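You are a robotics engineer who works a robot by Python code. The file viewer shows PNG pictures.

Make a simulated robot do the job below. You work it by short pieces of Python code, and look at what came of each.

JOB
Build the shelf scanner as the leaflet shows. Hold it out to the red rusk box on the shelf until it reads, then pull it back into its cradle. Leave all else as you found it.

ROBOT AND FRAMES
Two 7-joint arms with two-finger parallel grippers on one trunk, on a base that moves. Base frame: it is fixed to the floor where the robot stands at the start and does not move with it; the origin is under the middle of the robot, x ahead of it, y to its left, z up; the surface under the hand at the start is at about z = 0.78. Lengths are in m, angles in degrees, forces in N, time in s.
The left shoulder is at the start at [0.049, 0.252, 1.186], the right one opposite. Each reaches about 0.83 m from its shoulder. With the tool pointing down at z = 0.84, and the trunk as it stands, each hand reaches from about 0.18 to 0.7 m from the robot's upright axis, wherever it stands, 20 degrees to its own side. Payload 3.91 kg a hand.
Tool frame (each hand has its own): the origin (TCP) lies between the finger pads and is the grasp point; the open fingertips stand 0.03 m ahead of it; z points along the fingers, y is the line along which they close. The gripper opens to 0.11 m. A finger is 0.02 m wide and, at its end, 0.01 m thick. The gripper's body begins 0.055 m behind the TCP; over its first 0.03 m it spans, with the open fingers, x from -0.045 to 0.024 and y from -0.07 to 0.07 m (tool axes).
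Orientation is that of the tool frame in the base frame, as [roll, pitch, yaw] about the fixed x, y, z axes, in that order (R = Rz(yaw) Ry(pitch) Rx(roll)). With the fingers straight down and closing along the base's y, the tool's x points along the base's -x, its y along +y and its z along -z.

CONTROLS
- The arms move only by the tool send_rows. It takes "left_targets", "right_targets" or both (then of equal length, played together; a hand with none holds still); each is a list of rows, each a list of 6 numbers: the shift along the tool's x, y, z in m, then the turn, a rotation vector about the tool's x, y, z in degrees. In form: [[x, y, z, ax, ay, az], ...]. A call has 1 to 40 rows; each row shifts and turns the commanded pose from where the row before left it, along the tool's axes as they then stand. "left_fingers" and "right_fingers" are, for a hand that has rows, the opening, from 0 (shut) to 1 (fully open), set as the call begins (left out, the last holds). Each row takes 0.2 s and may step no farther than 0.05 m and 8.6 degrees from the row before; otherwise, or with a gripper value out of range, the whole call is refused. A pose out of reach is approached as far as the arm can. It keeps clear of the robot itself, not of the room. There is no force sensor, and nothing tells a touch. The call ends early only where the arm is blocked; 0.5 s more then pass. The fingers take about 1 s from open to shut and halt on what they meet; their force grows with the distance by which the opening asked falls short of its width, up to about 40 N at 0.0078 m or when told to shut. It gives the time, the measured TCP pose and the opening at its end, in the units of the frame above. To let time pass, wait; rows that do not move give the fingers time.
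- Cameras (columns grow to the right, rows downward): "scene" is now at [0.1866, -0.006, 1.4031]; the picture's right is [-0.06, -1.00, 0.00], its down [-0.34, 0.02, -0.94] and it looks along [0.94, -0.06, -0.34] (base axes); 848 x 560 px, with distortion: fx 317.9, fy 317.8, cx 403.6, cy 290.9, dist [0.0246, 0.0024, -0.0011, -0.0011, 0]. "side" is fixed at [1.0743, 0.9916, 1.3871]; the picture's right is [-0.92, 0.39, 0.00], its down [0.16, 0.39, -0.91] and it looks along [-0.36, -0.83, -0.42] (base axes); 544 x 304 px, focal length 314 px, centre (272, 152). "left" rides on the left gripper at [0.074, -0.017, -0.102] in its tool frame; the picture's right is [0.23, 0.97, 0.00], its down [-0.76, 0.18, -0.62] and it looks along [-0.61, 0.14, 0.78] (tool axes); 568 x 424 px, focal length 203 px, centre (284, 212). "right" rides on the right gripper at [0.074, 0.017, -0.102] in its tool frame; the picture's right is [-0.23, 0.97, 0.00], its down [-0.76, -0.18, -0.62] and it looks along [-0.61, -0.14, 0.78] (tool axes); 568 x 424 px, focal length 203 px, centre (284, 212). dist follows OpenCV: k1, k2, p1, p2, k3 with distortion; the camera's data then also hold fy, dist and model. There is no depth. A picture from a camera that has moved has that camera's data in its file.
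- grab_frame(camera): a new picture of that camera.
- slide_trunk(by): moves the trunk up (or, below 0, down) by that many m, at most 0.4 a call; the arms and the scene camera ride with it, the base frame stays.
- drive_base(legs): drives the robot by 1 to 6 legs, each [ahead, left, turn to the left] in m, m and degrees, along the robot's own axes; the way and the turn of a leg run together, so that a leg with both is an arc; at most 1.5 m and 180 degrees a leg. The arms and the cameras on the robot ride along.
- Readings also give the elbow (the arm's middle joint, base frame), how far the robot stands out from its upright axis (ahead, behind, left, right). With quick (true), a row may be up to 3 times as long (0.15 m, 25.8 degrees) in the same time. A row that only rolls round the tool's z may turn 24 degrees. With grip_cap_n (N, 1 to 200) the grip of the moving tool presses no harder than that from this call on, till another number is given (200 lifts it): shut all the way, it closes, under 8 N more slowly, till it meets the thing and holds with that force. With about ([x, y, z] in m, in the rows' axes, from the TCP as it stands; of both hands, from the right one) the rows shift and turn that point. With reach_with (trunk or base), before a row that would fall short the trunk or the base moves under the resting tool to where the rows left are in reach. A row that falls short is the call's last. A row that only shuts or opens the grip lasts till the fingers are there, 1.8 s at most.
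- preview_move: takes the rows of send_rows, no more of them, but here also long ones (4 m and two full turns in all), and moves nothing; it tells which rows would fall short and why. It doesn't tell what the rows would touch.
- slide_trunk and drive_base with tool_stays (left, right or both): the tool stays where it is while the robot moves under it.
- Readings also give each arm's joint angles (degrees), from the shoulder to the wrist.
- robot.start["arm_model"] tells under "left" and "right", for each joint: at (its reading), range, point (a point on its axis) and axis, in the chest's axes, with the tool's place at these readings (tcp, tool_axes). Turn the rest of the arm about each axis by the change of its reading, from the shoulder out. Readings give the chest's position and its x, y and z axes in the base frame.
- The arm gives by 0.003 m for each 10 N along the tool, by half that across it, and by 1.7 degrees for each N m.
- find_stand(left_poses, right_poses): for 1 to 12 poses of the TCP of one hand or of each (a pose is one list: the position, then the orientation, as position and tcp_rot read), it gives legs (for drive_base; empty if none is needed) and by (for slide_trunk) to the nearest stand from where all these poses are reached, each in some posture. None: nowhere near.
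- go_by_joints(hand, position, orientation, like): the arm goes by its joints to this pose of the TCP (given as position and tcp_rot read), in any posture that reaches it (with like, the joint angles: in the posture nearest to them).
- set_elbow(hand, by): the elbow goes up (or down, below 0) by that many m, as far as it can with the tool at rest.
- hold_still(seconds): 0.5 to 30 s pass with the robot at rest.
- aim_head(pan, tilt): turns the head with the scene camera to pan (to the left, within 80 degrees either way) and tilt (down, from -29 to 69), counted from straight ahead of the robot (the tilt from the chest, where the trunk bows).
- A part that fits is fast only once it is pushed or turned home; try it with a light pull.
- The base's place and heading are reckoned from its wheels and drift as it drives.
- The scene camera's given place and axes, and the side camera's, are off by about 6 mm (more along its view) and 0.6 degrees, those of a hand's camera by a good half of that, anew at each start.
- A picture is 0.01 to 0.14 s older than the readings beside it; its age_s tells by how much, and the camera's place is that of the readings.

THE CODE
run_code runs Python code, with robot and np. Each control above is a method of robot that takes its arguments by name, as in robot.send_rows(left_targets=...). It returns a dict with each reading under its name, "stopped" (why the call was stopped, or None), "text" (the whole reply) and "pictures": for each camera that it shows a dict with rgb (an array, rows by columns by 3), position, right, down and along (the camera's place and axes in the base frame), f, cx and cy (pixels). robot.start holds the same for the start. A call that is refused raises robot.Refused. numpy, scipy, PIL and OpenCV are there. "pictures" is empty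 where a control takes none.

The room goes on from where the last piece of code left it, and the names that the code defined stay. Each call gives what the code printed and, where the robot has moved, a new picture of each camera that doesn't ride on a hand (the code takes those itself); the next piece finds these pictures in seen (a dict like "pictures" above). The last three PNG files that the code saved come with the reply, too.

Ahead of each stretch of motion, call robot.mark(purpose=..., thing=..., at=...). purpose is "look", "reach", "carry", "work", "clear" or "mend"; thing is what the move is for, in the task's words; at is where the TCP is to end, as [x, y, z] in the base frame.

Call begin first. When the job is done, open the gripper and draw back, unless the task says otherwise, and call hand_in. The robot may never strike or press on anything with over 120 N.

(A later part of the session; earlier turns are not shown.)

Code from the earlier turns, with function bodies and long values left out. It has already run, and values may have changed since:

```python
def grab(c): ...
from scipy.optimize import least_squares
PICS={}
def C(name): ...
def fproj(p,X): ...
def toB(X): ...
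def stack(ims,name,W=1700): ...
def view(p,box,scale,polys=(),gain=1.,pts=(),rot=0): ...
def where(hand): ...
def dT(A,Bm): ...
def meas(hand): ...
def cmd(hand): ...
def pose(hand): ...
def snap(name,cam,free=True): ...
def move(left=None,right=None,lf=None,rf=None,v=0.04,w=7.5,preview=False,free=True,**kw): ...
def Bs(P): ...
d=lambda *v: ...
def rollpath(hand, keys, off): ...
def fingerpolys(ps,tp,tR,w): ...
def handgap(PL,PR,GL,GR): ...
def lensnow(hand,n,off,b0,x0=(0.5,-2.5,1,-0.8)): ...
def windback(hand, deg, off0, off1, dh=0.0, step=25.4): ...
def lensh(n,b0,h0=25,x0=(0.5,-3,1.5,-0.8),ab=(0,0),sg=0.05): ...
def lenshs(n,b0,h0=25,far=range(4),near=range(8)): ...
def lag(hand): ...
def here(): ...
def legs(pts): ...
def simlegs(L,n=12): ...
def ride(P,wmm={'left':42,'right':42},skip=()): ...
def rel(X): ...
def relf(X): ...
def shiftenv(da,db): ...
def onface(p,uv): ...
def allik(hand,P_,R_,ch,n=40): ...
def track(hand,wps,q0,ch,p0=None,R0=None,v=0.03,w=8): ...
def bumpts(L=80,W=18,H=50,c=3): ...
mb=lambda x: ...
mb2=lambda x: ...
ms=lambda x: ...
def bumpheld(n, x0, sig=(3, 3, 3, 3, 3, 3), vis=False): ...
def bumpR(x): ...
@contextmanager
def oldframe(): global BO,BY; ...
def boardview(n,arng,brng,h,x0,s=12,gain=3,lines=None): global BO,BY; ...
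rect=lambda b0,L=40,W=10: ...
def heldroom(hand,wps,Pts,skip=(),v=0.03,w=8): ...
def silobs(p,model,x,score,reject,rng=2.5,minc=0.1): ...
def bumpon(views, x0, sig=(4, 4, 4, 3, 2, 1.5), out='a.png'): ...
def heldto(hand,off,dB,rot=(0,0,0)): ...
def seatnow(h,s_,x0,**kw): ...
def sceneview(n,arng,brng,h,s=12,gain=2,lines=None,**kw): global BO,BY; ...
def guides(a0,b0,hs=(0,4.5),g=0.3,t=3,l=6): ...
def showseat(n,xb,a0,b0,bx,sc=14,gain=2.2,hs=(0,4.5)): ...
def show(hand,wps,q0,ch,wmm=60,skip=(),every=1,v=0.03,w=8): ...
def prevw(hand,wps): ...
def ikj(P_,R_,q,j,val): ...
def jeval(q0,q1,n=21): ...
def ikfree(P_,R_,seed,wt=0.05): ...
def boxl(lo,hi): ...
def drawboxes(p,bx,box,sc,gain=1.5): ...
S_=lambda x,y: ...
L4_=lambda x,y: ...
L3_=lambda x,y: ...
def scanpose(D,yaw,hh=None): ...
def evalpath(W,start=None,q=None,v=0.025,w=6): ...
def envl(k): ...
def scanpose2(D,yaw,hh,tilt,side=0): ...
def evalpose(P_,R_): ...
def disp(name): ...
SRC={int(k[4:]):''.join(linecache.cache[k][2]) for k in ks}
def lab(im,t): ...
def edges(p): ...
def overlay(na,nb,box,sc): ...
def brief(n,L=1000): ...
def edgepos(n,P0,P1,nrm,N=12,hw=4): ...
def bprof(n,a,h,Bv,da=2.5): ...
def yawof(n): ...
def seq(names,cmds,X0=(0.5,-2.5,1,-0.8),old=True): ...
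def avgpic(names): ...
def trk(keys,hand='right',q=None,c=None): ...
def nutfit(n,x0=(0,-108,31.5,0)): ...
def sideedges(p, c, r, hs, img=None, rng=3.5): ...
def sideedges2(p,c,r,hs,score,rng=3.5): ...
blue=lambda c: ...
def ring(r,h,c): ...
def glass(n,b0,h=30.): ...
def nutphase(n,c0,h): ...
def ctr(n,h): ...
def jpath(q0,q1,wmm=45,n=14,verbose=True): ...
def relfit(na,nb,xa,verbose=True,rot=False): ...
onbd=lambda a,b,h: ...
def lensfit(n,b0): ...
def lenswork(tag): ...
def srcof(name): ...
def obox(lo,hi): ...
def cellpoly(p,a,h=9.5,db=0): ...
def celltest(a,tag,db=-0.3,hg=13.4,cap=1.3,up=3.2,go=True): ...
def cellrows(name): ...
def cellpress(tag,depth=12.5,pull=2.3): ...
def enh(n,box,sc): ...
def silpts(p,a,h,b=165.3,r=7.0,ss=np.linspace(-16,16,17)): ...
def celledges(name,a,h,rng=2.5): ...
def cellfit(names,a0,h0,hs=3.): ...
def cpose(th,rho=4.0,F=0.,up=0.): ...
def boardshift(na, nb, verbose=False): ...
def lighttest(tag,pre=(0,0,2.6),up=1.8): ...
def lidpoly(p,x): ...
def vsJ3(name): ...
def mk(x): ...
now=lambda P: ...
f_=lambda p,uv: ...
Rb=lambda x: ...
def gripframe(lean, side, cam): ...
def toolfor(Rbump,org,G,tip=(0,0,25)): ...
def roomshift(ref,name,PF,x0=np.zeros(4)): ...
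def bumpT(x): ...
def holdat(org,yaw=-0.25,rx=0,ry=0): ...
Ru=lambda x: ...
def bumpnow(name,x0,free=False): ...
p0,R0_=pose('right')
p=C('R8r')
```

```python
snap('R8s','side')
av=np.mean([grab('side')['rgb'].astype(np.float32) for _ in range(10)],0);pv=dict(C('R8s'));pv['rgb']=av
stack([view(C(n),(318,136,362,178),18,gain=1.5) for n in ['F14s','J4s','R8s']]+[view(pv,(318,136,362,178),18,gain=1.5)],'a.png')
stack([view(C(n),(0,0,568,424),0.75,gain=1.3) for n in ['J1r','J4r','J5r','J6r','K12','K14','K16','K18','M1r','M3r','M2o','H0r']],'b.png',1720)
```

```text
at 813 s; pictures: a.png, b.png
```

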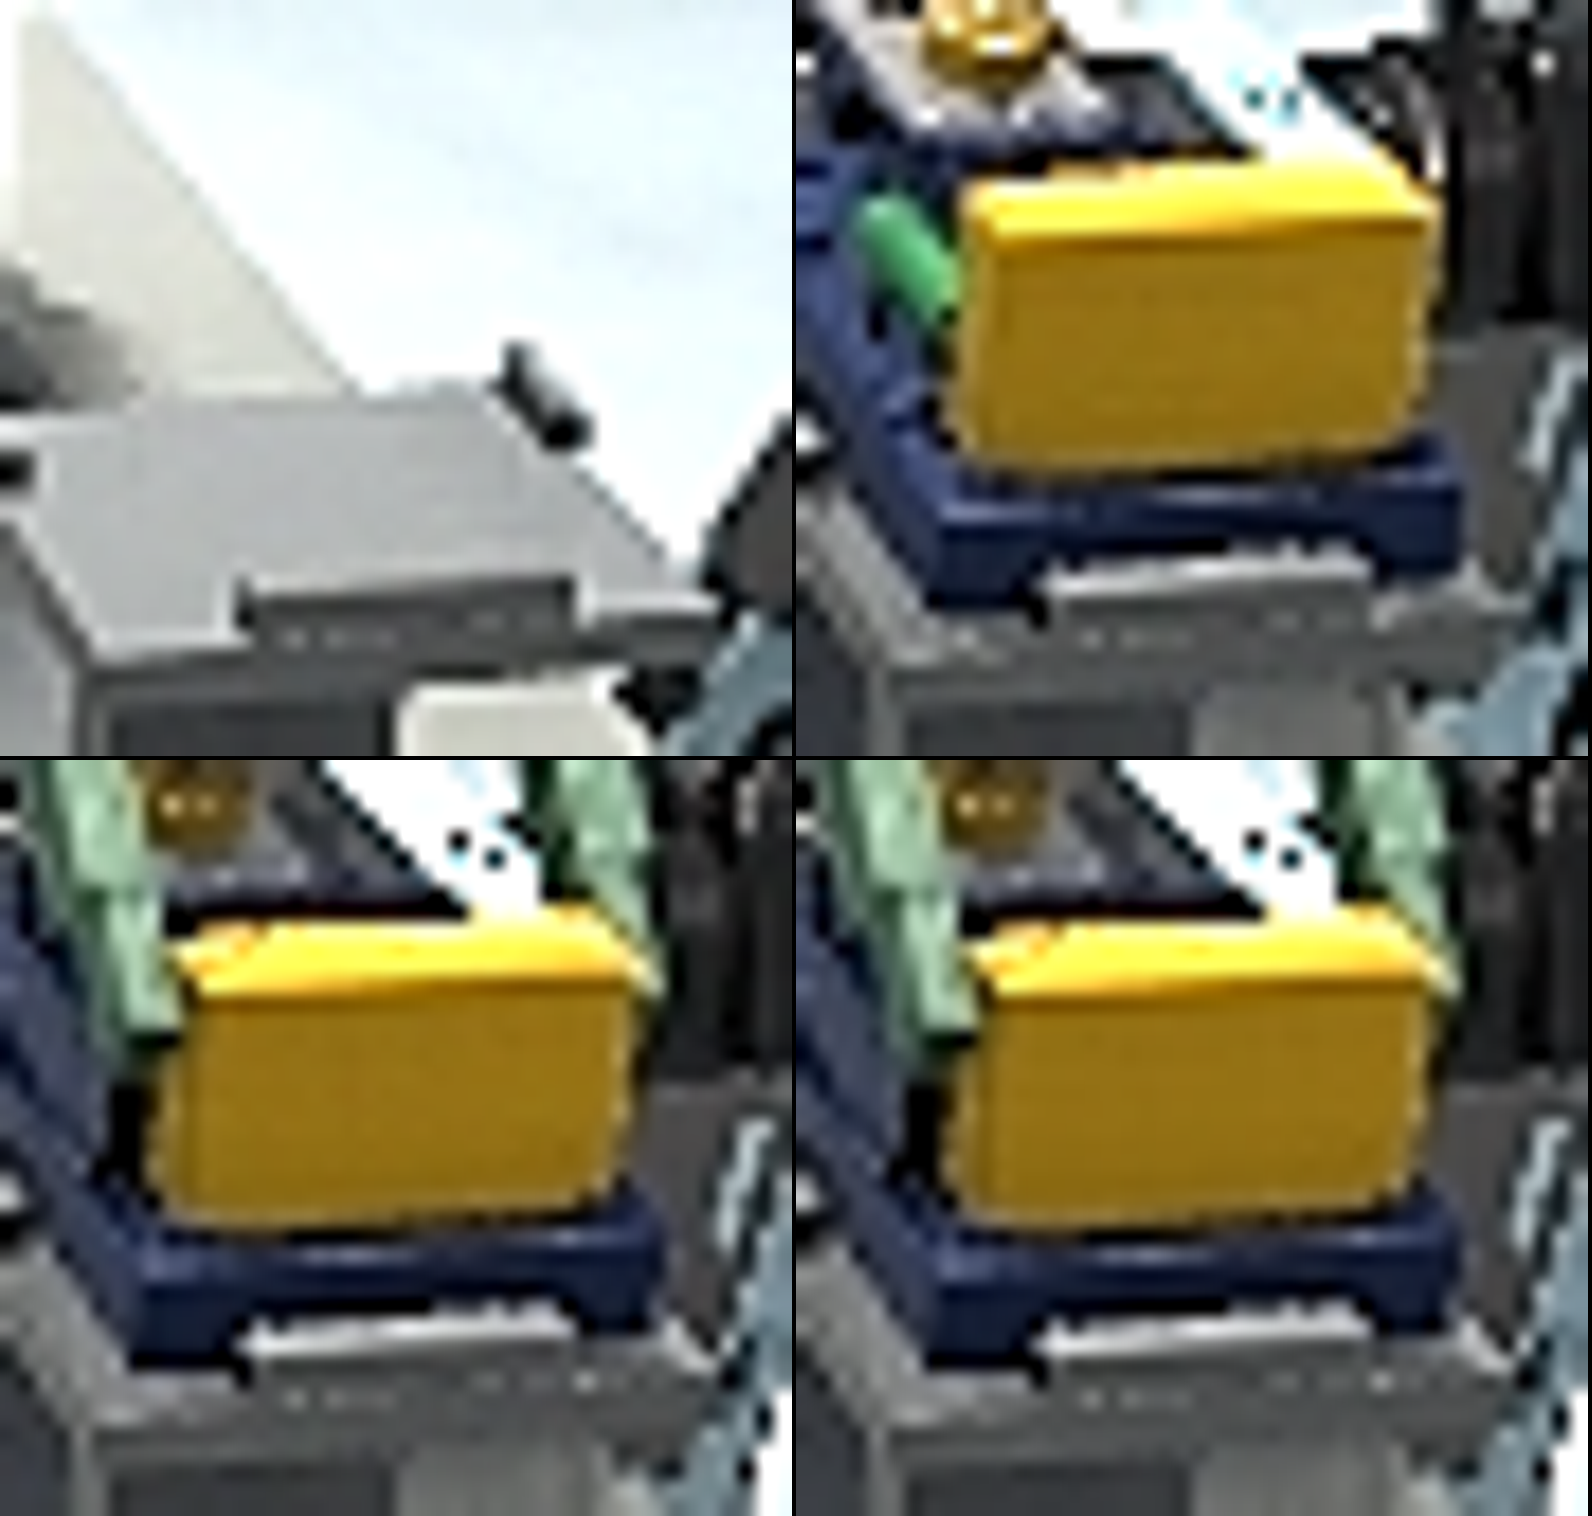

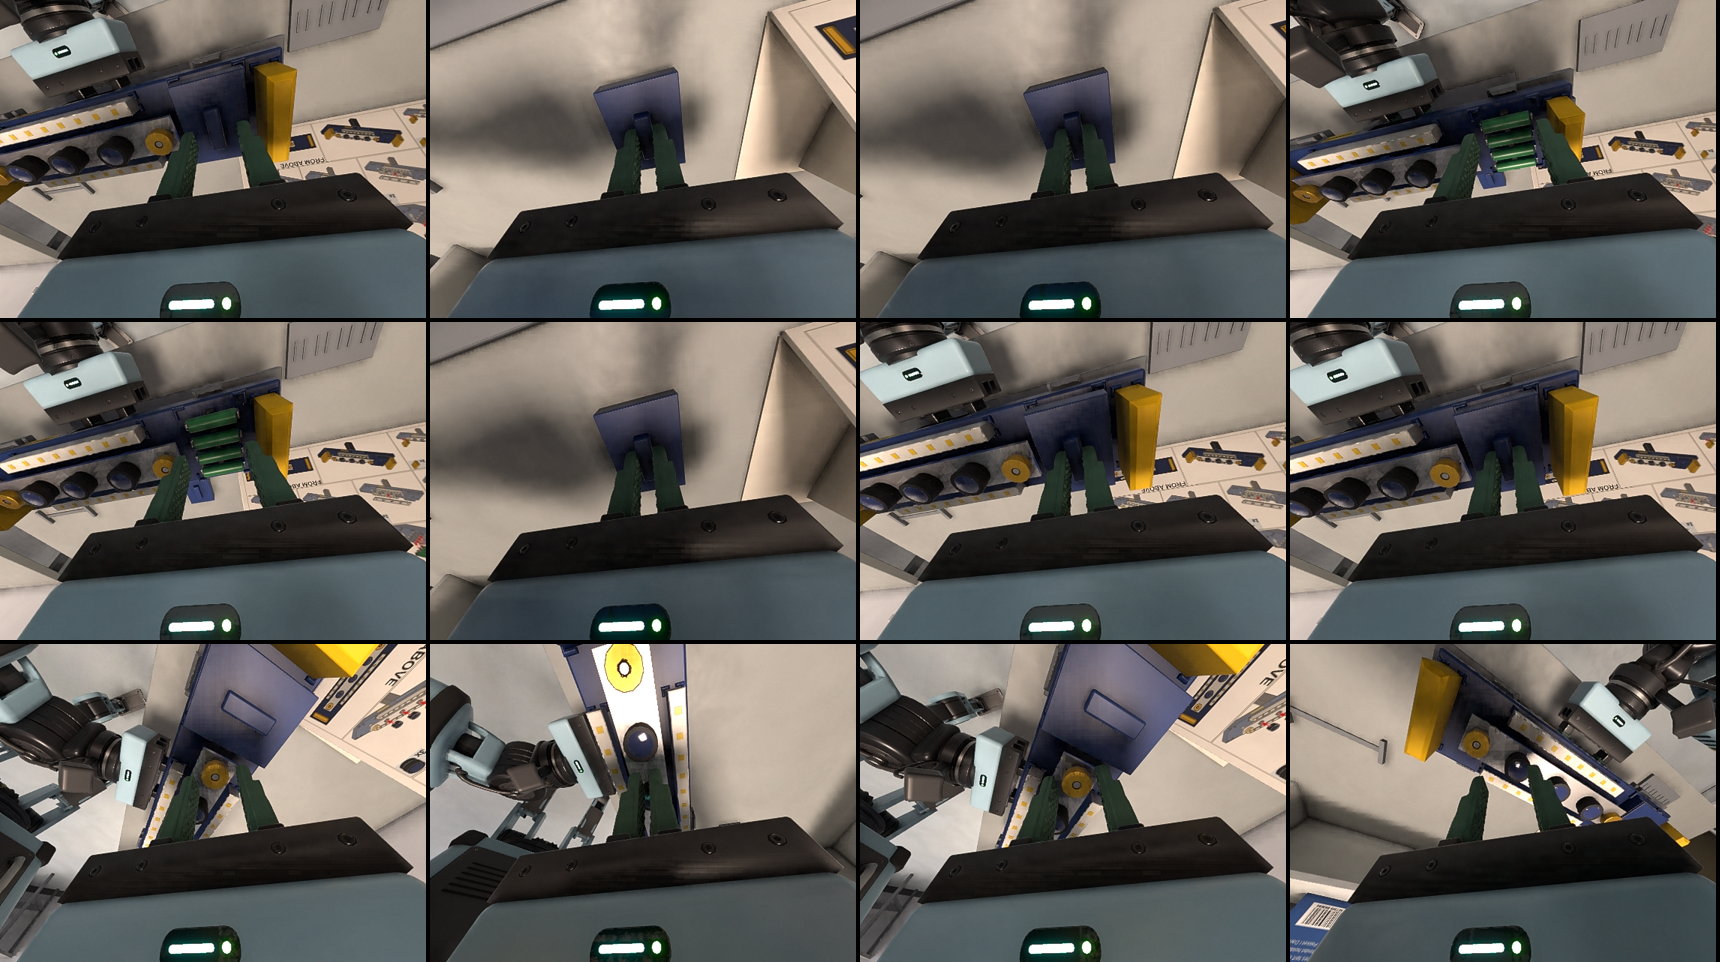

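```python
from scipy.ndimage import map_coordinates,gaussian_filter
def reg(A,Bm,box):
    A=gaussian_filter(A.astype(float),(0.6,0.6,0));Bm=gaussian_filter(Bm.astype(float),(0.6,0.6,0))
    ys,xs=np.mgrid[box[1]:box[3],box[0]:box[2]]
    def f(x):
        b=np.stack([map_coordinates(Bm[...,c],[ys+x[1],xs+x[0]],order=3) for c in range(3)],-1)
        return (b*x[2]-A[ys,xs]).ravel()
    s=least_squares(f,[0,0,1],loss='soft_l1',f_scale=5);return np.round(s.x,2),round(float(np.sqrt(np.mean(s.fun**2))),1)
A=C('J4s')['rgb']
for nm,bx in [('top edge',(330,147,352,152)),('low edge',(327,158,352,164)),('board',(323,163,355,171)),('cradle',(320,170,355,177))]:
    print(nm,reg(A,av,bx))
p=C('R8s');print(np.array(fproj(p,Bs(np.array([[0,227,0],[0,227,10],[0,237,0],[10,227,0.]])))))
# column profiles of yellowness
for n,im in(('J4s',A.astype(float)),('now',av)):
    Y=(im[...,0]+im[...,1])/2-im[...,2]
    print(n,np.round(Y[143:166,333:349].mean(1)).astype(int).tolist())
    print(n,np.round(im[143:174,333:349].mean((1,2))).astype(int).tolist())
```

```text
top edge (array([-0.06, -0.29,  1.02]), 4.6)
low edge (array([-0.25, -0.34,  1.  ]), 5.4)
board (array([-0.1 , -0.08,  0.97]), 5.9)
cradle (array([-0.07, -0.07,  0.99]), 5.3)
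[[330.8543 160.9744]
 [331.0858 158.2123]
 [331.8043 162.3443]
 [327.8784 161.1744]]
J4s [-9, 20, 89, 133, 133, 108, 76, 75, 72, 73, 73, 73, 73, 73, 72, 71, 70, 61, 39, 6, -13, -18, -15]
J4s [110, 70, 149, 170, 143, 104, 51, 62, 62, 61, 63, 63, 63, 62, 61, 61, 59, 62, 54, 17, 45, 23, 16, 28, 110, 90, 46, 52, 58, 53, 54]
now [-4, 21, 106, 138, 126, 94, 77, 74, 73, 73, 74, 74, 73, 73, 72, 71, 68, 56, 30, -1, -15, -17, -13]
now [74, 57, 176, 148, 141, 76, 55, 62, 62, 62, 63, 63, 63, 62, 61, 60, 58, 63, 41, 23, 43, 20, 14, 32, 120, 90, 45, 53, 58, 53, 54]
at 813 s; pictures: none, as the robot has not moved
```

```python
for n in sorted(SRC):
    s=SRC[n]
    if 280<=n<=312 and ('robot.mark' in s or 'nudge(' in s or 'grip(' in s or 'move(' in s):
        L=[l for l in s.split('\n') if any(k in l for k in('robot.mark','nudge(','grip(','move('))]
        print('##',n);print('\n'.join(l[:260] for l in L))
print([(k,PICS[k].get('cam','?')[:2],PICS[k].get('stand')) for k in list(PICS)[-260:-150]])
```

```text
## 281
robot.mark(purpose='work',thing='bumper',at=heldto('right',HB1,(0,0,-6))[0].tolist())
nudge('right',(0,-0.8,-6.5),0.002,free=False)
## 282
nudge('right',(0,-0.3,-4.7),0.002,free=False)
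## 283
nudge('right',(0,0,15.2),0.012,free=False)
r=move(left=wl,right=wr,preview=True,v=0.03,w=8)
## 284
robot.mark(purpose='clear',thing='bumper',at=wr[-1][0].tolist())
grip('right',0.28)
robot.mark(purpose='carry',thing='bumper',at=at((-0.4,223.6,0),DB(180,10),HB2).tolist())
move(left=wl,right=wr,v=0.03,w=8)
## 287
nudge('left',(0.7,-1.9,-2.6),0.0015)
## 288
nudge('left',(0.2,0.2,-6.5),0.0015,free=False)
## 289
robot.mark(purpose='work',thing='bumper',at=(pose('left')[0]+d(0,0,-9)).tolist())
nudge('left',(0,0,-9),0.0023,free=False)
## 290
nudge('left',(0,0,-4.5),0.0023,free=False)
nudge('left',(0,0,15.2),0.012,free=False);snap('Lj5','left',False);snap('Sj5','scene')
## 292
nudge('left',(0,0,2.9),0.003,free=False);snap('Lj6','left',False);snap('Sj6','scene')
## 297
r=move(left=W1[1:],preview=True)
## 298
r=move(left=W2[1:],preview=True)
## 299
    r=robot.preview_move(**{hand+'_targets':rows});print(len(rows),r['text'][:900]);return r
    r=robot.preview_move(**{hand+'_targets':rows});print(len(rows),r['text'][:900]);return r
## 300
robot.mark(purpose='clear',thing='bumper',at=up.tolist())
grip('left',0.28)
r=move(left=[(up,R0,0.023)])
r=move(left=A,preview=True)
## 301
robot.mark(purpose='reach',thing='shelf scanner handle',at=B(15,30,-58).tolist())
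r=move(left=A[:4],lf=0.62)
## 306
robot.mark(purpose='reach',thing='shelf scanner handle',at=B(15,30,-58).tolist())
## 309
r=move(left=W,v=0.035)
## 312
robot.mark(purpose='reach',thing='shelf scanner handle',at=B(*PG).tolist())
r=move(left=W,lf=0.5)
[('Rg2', 'ri', 3), ('Sg3', 'sc', 4), ('Lg3', 'le', 4), ('Dg3', 'si', 4), ('Lg4', 'le', 4), ('Lg5', 'le', 4), ('Lg6', 'le', 4), ('Lg7', 'le', 4), ('Lg8', 'le', 4), ('Sh0', 'sc', 5), ('Lh0', 'le', 5), ('Rh0', 'ri', 5), ('Lh1x', 'le', 5), ('Rh1', 'ri', 5), ('Sh1', 'sc', 5), ('Lh2x', 'le', 5), ('Rh2', 'ri', 5), ('Lh3x', 'le', 5), ('Rh3', 'ri', 5), ('Lh4x', 'le', 5), ('Lh5x', 'le', 5), ('Lh6', 'le', 5), ('Lh7a', 'le', 5), ('Lh7b', 'le', 5), ('Lh8a', 'le', 5), ('Lh8b', 'le', 5), ('Lh9', 'le', 5), ('Lh10', 'le', 5), ('Lh11', 'le', 5), ('Li0', 'le', 5), ('Ri0', 'ri', 5), ('Si0', 'sc', 5), ('Li1', 'le', 5), ('Ri1', 'ri', 5), ('Si1', 'sc', 5), ('Li2', 'le', 5), ('Ri2', 'ri', 5), ('Si2', 'sc', 5), ('Ri3', 'ri', 5), ('Si3', 'sc', 5), ('Ri4', 'ri', 5), ('Si4', 'sc', 5), ('Lj0', 'le', 5), ('Rj0', 'ri', 5), ('Sj0', 'sc', 5), ('Lj1', 'le', 5), ('Lj2', 'le', 5), ('Lj3', 'le', 5), ('Sj3', 'sc', 5), ('Lj4', 'le', 5), ('Lj5', 'le', 5), ('Sj5', 'sc', 5), ('Lj6', 'le', 5), ('Sj6', 'sc', 5), ('F0', 'sc', 5), ('F0s', 'si', 5), ('F0l', 'le', 5), ('F1', 'sc', 5), ('F1l', 'le', 5), ('F2', 'sc', 5), ('F2l', 'le', 5), ('F3', 'sc', 5), ('F3l', 'le', 5), ('F4', 'sc', 5), ('F4l', 'le', 5), ('F5', 'sc', 5), ('F5l', 'le', 5), ('F6', 'sc', 5), ('F6l', 'le', 5), ('F6b', 'le', 5), ('F7', 'sc', 5), ('F7l', 'le', 5), ('F8', 'sc', 5), ('F8l', 'le', 5), ('F9', 'sc', 5), ('F9l', 'le', 5), ('F10', 'sc', 5), ('F10l', 'le', 5), ('F11l', 'le', 5), ('F12', 'sc', 5), ('F12l', 'le', 5), ('F13', 'sc', 5), ('F13l', 'le', 5), ('F13s', 'si', 5), ('F14', 'sc', 5), ('F14l', 'le',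 5), ('F14s', 'si', 5), ('F14c', 'le', 5), ('F15l', 'le', 5), ('F16l', 'le', 5), ('F17l', 'le', 5), ('F18l', 'le', 5), ('F19l', 'le', 5), ('F19', 'sc', 5), ('G0', 'sc', 5), ('G0l', 'le', 5), ('G1', 'sc', 5), ('G1l', 'le', 5), ('G1m', 'le', 5), ('G2r', 'ri', 5), ('G2l', 'le', 5), ('G2', 'sc', 5), ('G3r', 'ri', 5), ('G3l', 'le', 5), ('G4r', 'ri', 5), ('G5r0', 'ri', 5), ('G5l0', 'le', 5), ('G5r1', 'ri', 5), ('G5l1', 'le', 5), ('G5r2', 'ri', 5)]
at 813 s; pictures: none, as the robot has not moved
```

```python
p0,R0_=pose('right')
r=move(right=[(p0+d(0,0.9,-2.4),R0_,0.0012)],free=False)
off=bumpnow('R9r',None)
av2=np.mean([grab('side')['rgb'].astype(np.float32) for _ in range(8)],0)
for nm,bx in [('top edge',(330,147,352,152)),('low edge',(327,158,352,164)),('board',(323,163,355,171))]:
    print(nm,reg(A,av2,bx),reg(av,av2,bx))
```

```text
t=813.7 right tip [  1.6 214.4  22.5] [  0.6  51.2 -89.6] meas-cmd [-0.6 -1.2  8.2  0.1 -0.1 -0.2] w=78.7 q [99, 25, -89, 101, -137, 47, 47]
sil [  1.4  217.07   2.08  -0.09  -0.16  -0.27] 139 rms 0.17
R9r seat seems shifted [-1.58 -0.29 -0.69] bumper off seat [0.28 0.35 1.97] turn [-0.09 -0.16 -0.27] slip [ 0.05  0.1  -0.14]
top edge (array([-0.12, -0.26,  1.02]), 4.4) (array([-0.05,  0.03,  1.  ]), 1.2)
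low edge (array([-0.06, -0.29,  0.99]), 5.1) (array([0.19, 0.04, 1.  ]), 1.8)
board (array([-0.07, -0.08,  0.98]), 5.7) (array([0.02, 0.  , 1.  ]), 1.3)
at 814 s; pictures: scene, side, a.png
```

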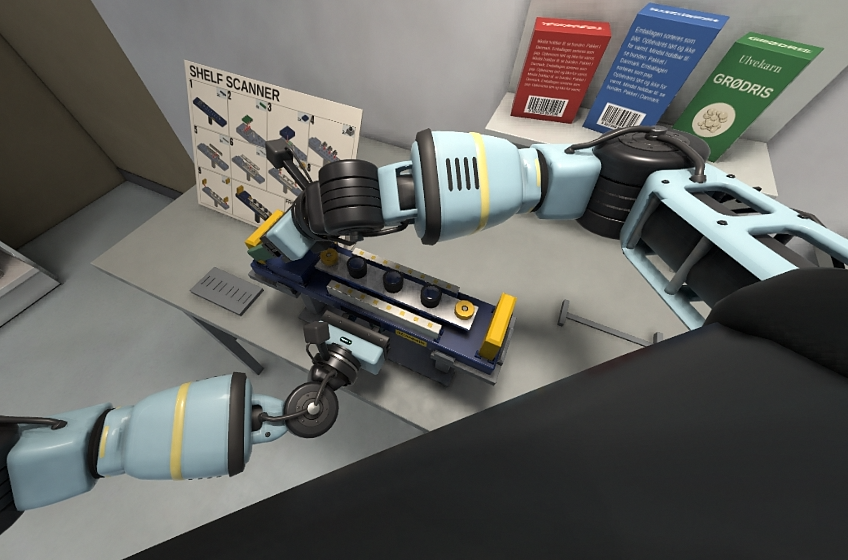

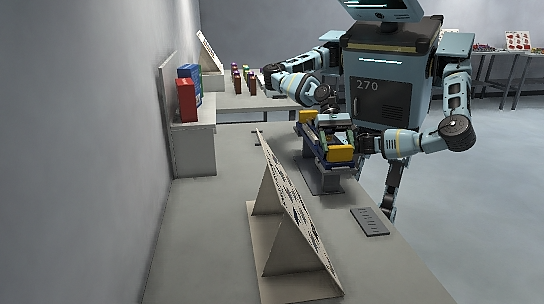

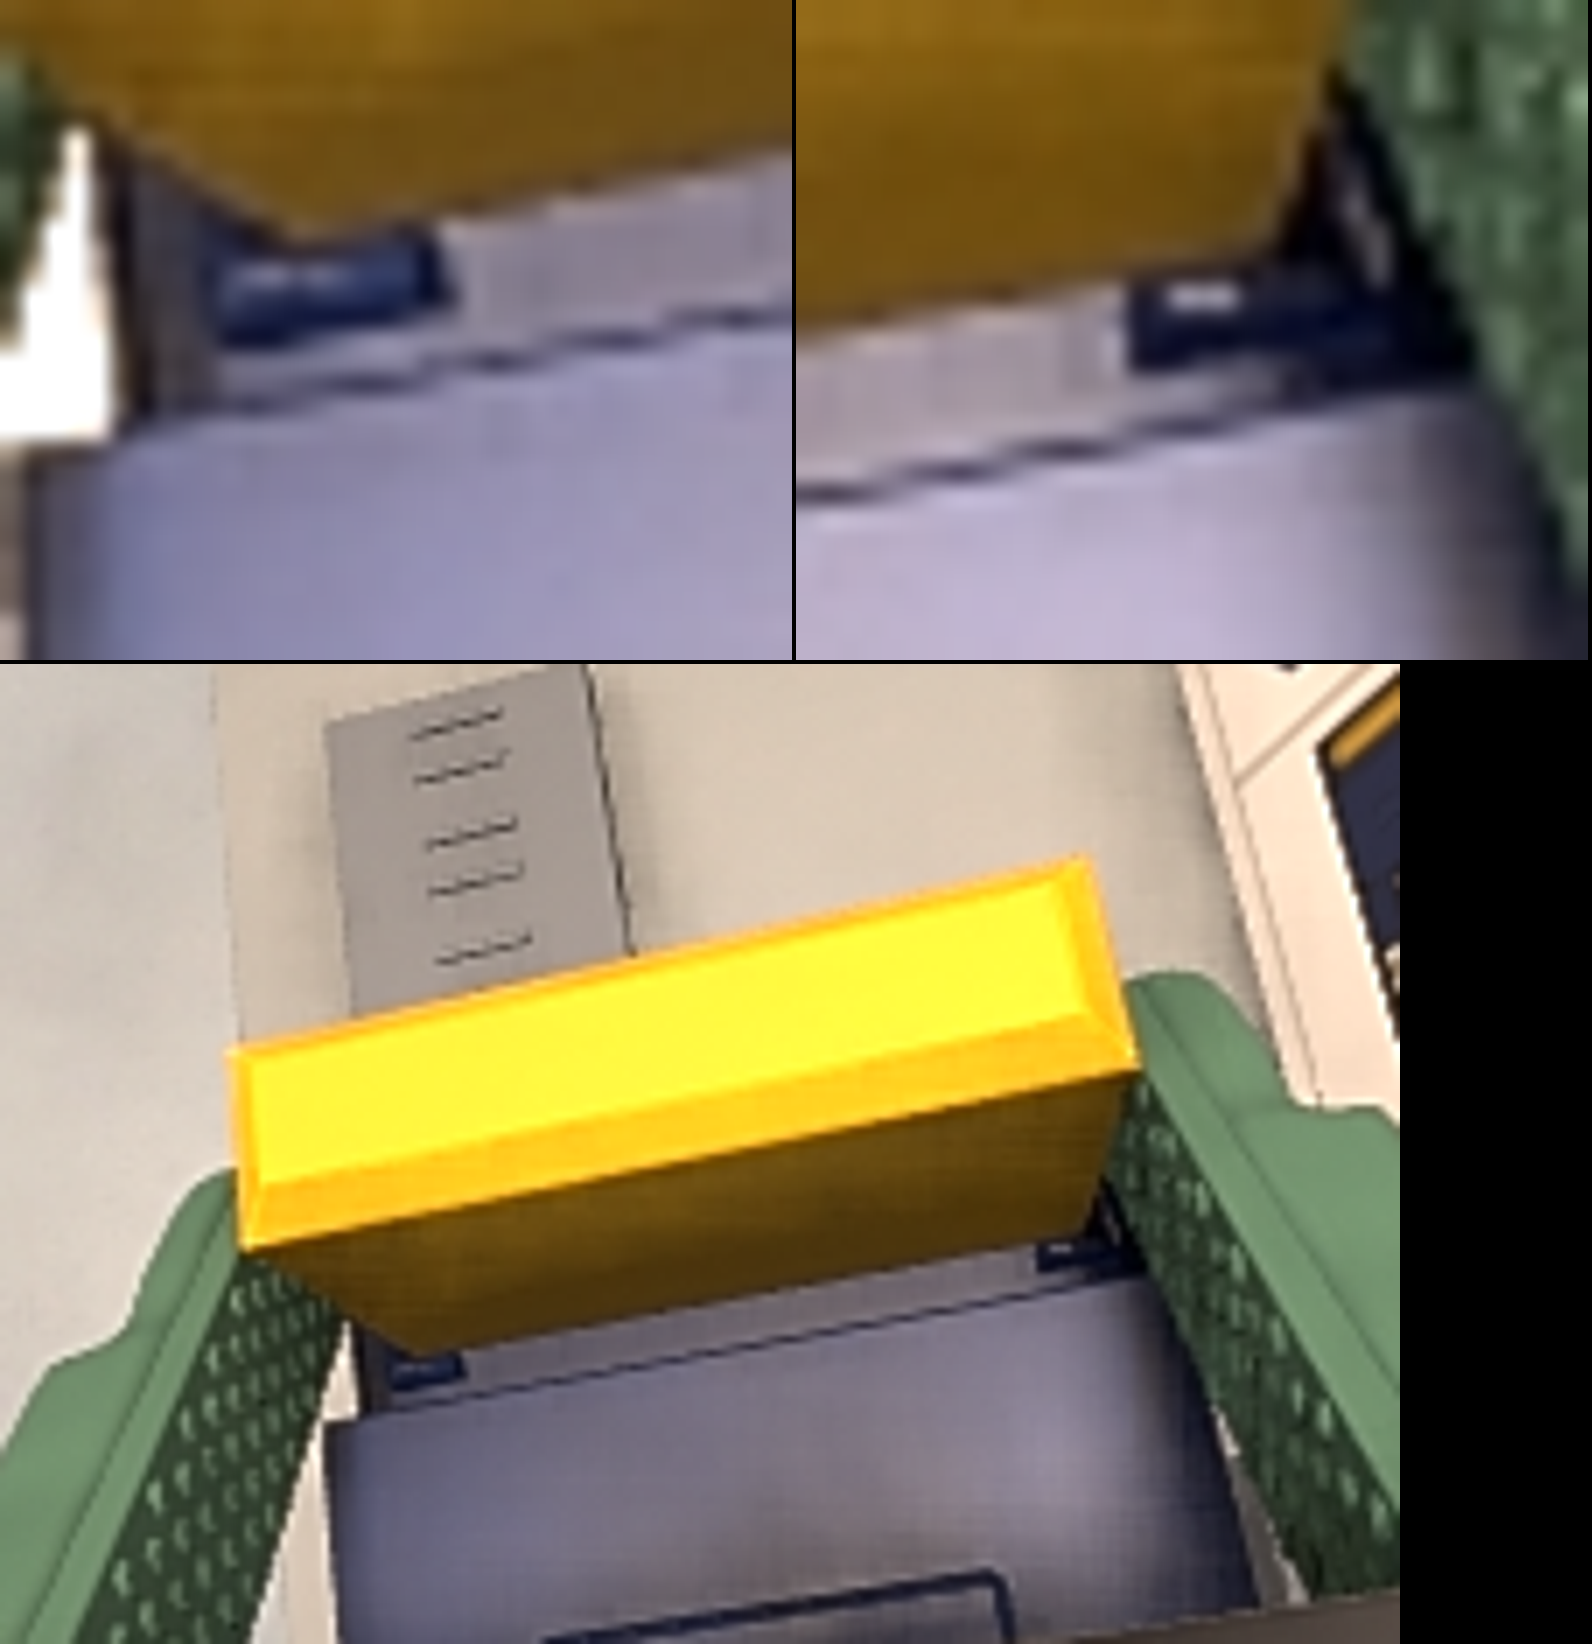

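```python
p0,R0_=pose('right')
r=move(right=[(p0+d(-0.4,-2.3,9.9),R0_,0.003)],free=False)
off=bumpnow('R10r',None)
av3=np.mean([grab('side')['rgb'].astype(np.float32) for _ in range(8)],0)
for nm,bx in [('top edge',(330,147,352,152)),('low edge',(327,158,352,164)),('board',(323,163,355,171))]:
    print(nm,reg(A,av3,bx),reg(av2,av3,bx))
Ra,Rb_=C('R9r')['rgb'],C('R10r')['rgb']
for nm,bx in [('lid edge',(245,212,330,222)),('guide1',(240,202,262,214)),('guide2',(335,185,350,195)),('bumper',(220,160,260,192)),('rib',(285,228,340,246))]: print(nm,reg(Ra,Rb_,bx))
```

```text
t=814.8 right tip [  1.2 212.1  32.4] [  0.6  51.2 -89.6] meas-cmd [ 0.4  0.1  0.1  0.2 -0.1 -0.1] w=78.7 q [99, 26, -89, 102, -137, 47, 47]
sil [  2.06 216.08   4.06  -0.04  -0.37  -0.31] 140 rms 0.19
R10r seat seems shifted [-1.2  -0.63 -0.58] bumper off seat [ 0.57 -0.29  3.84] turn [-0.04 -0.37 -0.31] slip [ 0.19  0.02 -0.06]
top edge (array([ 0.56, -0.91,  1.  ]), 3.3) (array([ 0.44, -0.63,  0.99]), 4.6)
low edge (array([-0.02, -0.67,  1.  ]), 6.4) (array([-0.25, -0.42,  1.  ]), 5.3)
board (array([-0.13, -0.09,  0.97]), 6.5) (array([-0.05, -0.01,  1.  ]), 3.2)
lid edge (array([-0.39, -0.13,  0.93]), 1.2)
guide1 (array([ 0.74, -0.23,  0.91]), 3.0)
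guide2 (array([ 0.09, -0.03,  0.94]), 2.4)
bumper (array([-0.  , -0.03,  0.94]), 1.2)
rib (array([ 0.65, -0.56,  0.91]), 2.3)
at 815 s; pictures: scene, side, a.png
```

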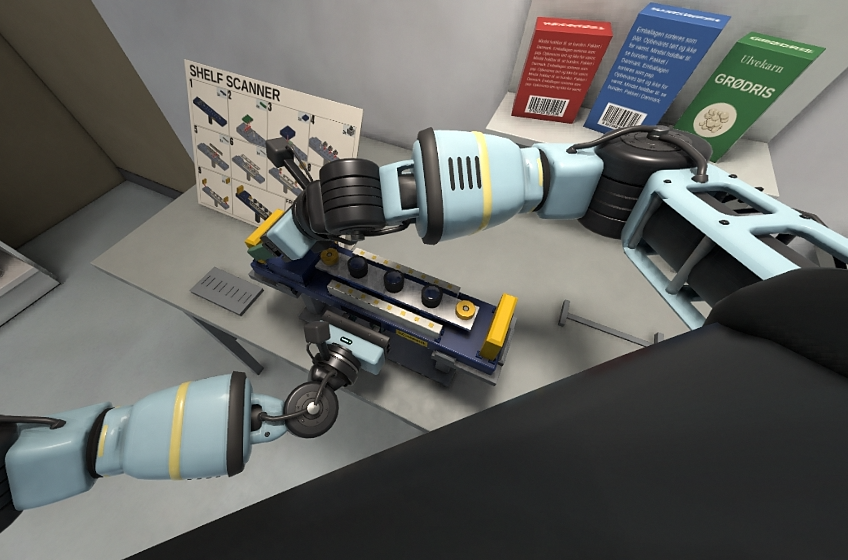

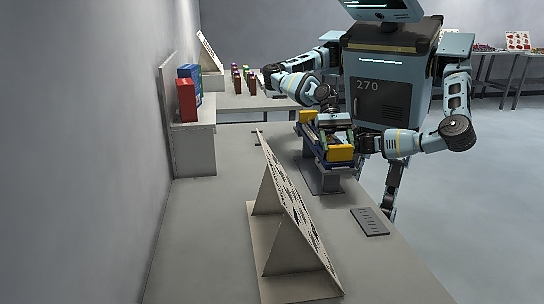

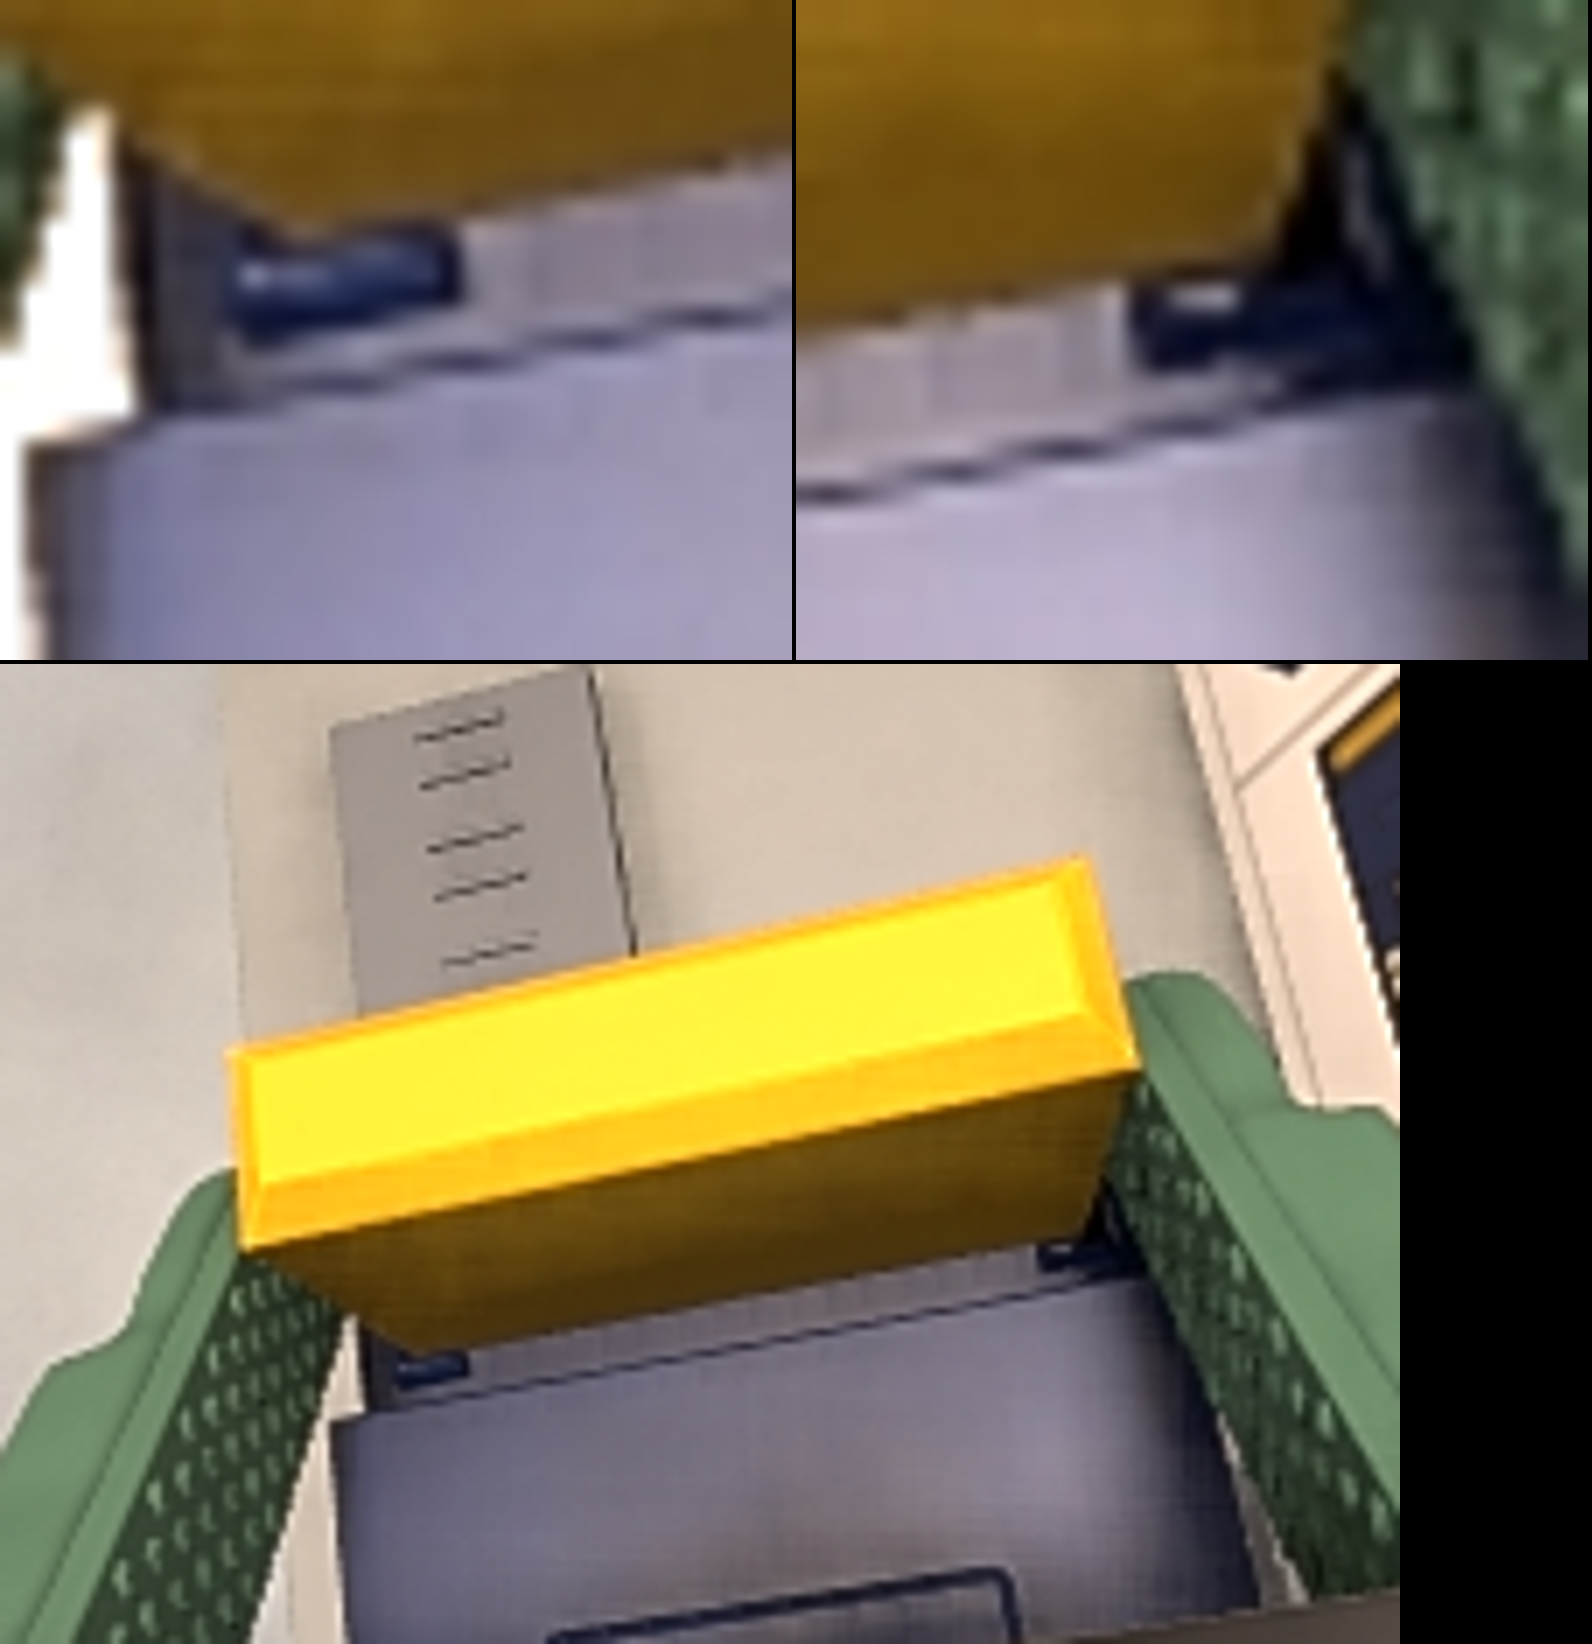

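```python
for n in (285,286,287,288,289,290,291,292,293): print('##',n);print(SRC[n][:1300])
A0=C('F0s')['rgb']
for nm,bx in [('top edge',(330,147,352,152)),('low edge',(327,158,352,164)),('board corner',(323,162,329,171)),('board r',(351,160,357,170)),('cradle',(320,171,355,177))]:
    print(nm,'F0s->J4s',reg(A0,A,bx),'F0s->pressed',reg(A0,av2,bx),'J4s->pressed',reg(A,av2,bx))
def im_(a): q=dict(C('R8s'));q['rgb']=a;return q
stack([view(im_(a),(318,136,362,178),18,gain=1.5) for a in [A0,A,av2,av3]],'a.png')
```

```text
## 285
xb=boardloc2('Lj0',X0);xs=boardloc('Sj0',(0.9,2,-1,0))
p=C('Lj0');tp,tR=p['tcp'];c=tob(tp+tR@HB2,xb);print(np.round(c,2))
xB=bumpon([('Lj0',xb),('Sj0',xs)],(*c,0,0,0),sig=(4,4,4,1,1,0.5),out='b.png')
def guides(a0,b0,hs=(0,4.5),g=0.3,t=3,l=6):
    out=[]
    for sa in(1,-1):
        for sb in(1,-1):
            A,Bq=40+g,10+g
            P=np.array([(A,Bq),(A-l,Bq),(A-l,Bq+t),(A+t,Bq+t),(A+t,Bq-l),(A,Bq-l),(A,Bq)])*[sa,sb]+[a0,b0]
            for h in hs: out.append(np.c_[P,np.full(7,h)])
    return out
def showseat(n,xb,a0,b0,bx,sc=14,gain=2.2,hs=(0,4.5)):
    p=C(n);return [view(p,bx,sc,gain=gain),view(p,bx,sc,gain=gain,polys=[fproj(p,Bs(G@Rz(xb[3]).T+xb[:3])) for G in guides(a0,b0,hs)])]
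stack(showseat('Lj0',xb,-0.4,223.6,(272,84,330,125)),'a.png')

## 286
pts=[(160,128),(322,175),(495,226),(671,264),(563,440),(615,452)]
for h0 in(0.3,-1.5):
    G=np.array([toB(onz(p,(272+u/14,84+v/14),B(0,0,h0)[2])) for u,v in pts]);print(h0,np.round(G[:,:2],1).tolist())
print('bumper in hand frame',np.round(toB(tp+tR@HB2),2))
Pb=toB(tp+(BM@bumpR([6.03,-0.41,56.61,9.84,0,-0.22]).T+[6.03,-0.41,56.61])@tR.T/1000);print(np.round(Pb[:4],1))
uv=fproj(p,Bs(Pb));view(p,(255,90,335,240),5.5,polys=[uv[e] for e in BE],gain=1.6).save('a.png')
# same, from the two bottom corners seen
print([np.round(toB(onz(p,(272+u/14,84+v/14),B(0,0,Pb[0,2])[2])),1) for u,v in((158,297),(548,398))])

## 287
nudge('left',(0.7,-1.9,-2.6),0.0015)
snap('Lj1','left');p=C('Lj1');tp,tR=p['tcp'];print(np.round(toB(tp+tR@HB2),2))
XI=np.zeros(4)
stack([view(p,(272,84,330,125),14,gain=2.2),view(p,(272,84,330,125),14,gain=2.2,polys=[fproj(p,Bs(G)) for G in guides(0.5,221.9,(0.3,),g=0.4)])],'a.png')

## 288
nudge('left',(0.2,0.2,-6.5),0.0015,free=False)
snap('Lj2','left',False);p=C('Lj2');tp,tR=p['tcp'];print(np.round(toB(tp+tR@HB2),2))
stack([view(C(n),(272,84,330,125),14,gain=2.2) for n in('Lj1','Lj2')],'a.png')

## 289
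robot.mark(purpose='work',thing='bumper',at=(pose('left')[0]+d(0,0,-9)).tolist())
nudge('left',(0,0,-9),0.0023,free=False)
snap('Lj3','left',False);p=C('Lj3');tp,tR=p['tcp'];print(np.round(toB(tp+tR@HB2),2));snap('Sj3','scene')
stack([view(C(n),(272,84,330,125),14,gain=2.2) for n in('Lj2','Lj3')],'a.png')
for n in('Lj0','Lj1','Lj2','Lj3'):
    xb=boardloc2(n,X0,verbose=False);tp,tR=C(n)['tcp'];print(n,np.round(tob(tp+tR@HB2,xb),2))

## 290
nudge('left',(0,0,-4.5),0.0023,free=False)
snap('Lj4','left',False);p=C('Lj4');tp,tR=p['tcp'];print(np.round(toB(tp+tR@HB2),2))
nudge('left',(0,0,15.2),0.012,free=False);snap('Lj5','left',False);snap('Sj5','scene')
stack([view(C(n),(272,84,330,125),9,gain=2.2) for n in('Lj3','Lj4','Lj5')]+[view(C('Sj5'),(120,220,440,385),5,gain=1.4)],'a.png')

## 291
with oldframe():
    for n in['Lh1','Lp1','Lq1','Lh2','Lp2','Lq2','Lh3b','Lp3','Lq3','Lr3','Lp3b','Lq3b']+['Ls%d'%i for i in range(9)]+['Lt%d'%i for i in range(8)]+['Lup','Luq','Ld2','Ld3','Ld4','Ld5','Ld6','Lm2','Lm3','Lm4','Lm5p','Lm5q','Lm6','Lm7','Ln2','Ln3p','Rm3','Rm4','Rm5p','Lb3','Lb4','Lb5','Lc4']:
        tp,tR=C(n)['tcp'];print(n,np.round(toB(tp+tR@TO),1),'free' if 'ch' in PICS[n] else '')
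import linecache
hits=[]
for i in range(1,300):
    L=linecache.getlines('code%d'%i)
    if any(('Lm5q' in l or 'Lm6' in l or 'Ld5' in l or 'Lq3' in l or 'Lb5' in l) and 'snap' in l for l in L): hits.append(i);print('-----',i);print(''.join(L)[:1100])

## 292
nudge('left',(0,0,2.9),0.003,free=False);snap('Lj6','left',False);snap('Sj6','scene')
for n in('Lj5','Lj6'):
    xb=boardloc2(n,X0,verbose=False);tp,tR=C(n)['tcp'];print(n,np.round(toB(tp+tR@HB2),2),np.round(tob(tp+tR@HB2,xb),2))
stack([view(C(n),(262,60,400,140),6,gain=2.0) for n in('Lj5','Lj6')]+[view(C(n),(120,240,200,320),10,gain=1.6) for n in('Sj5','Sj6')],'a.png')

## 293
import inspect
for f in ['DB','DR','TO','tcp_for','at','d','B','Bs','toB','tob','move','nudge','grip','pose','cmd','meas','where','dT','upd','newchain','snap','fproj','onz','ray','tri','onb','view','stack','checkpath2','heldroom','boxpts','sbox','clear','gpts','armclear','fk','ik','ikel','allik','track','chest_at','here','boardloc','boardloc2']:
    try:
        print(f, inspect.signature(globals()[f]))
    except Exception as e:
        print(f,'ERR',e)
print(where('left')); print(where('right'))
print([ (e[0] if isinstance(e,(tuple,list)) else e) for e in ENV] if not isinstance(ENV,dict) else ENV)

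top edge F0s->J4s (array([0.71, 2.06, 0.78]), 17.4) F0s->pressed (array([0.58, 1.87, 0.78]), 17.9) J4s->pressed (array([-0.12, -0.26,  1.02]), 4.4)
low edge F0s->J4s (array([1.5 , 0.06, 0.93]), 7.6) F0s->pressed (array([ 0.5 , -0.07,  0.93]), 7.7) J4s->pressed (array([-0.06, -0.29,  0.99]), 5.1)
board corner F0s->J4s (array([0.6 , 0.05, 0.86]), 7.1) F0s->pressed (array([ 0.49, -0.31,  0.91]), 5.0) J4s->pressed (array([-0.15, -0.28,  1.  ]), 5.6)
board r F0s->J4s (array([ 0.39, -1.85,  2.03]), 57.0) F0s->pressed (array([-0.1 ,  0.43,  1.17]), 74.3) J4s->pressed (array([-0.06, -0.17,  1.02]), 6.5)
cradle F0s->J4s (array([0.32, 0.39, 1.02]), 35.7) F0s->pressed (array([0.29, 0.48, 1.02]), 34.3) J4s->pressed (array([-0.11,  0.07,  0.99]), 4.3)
at 815 s; pictures: a.png
```

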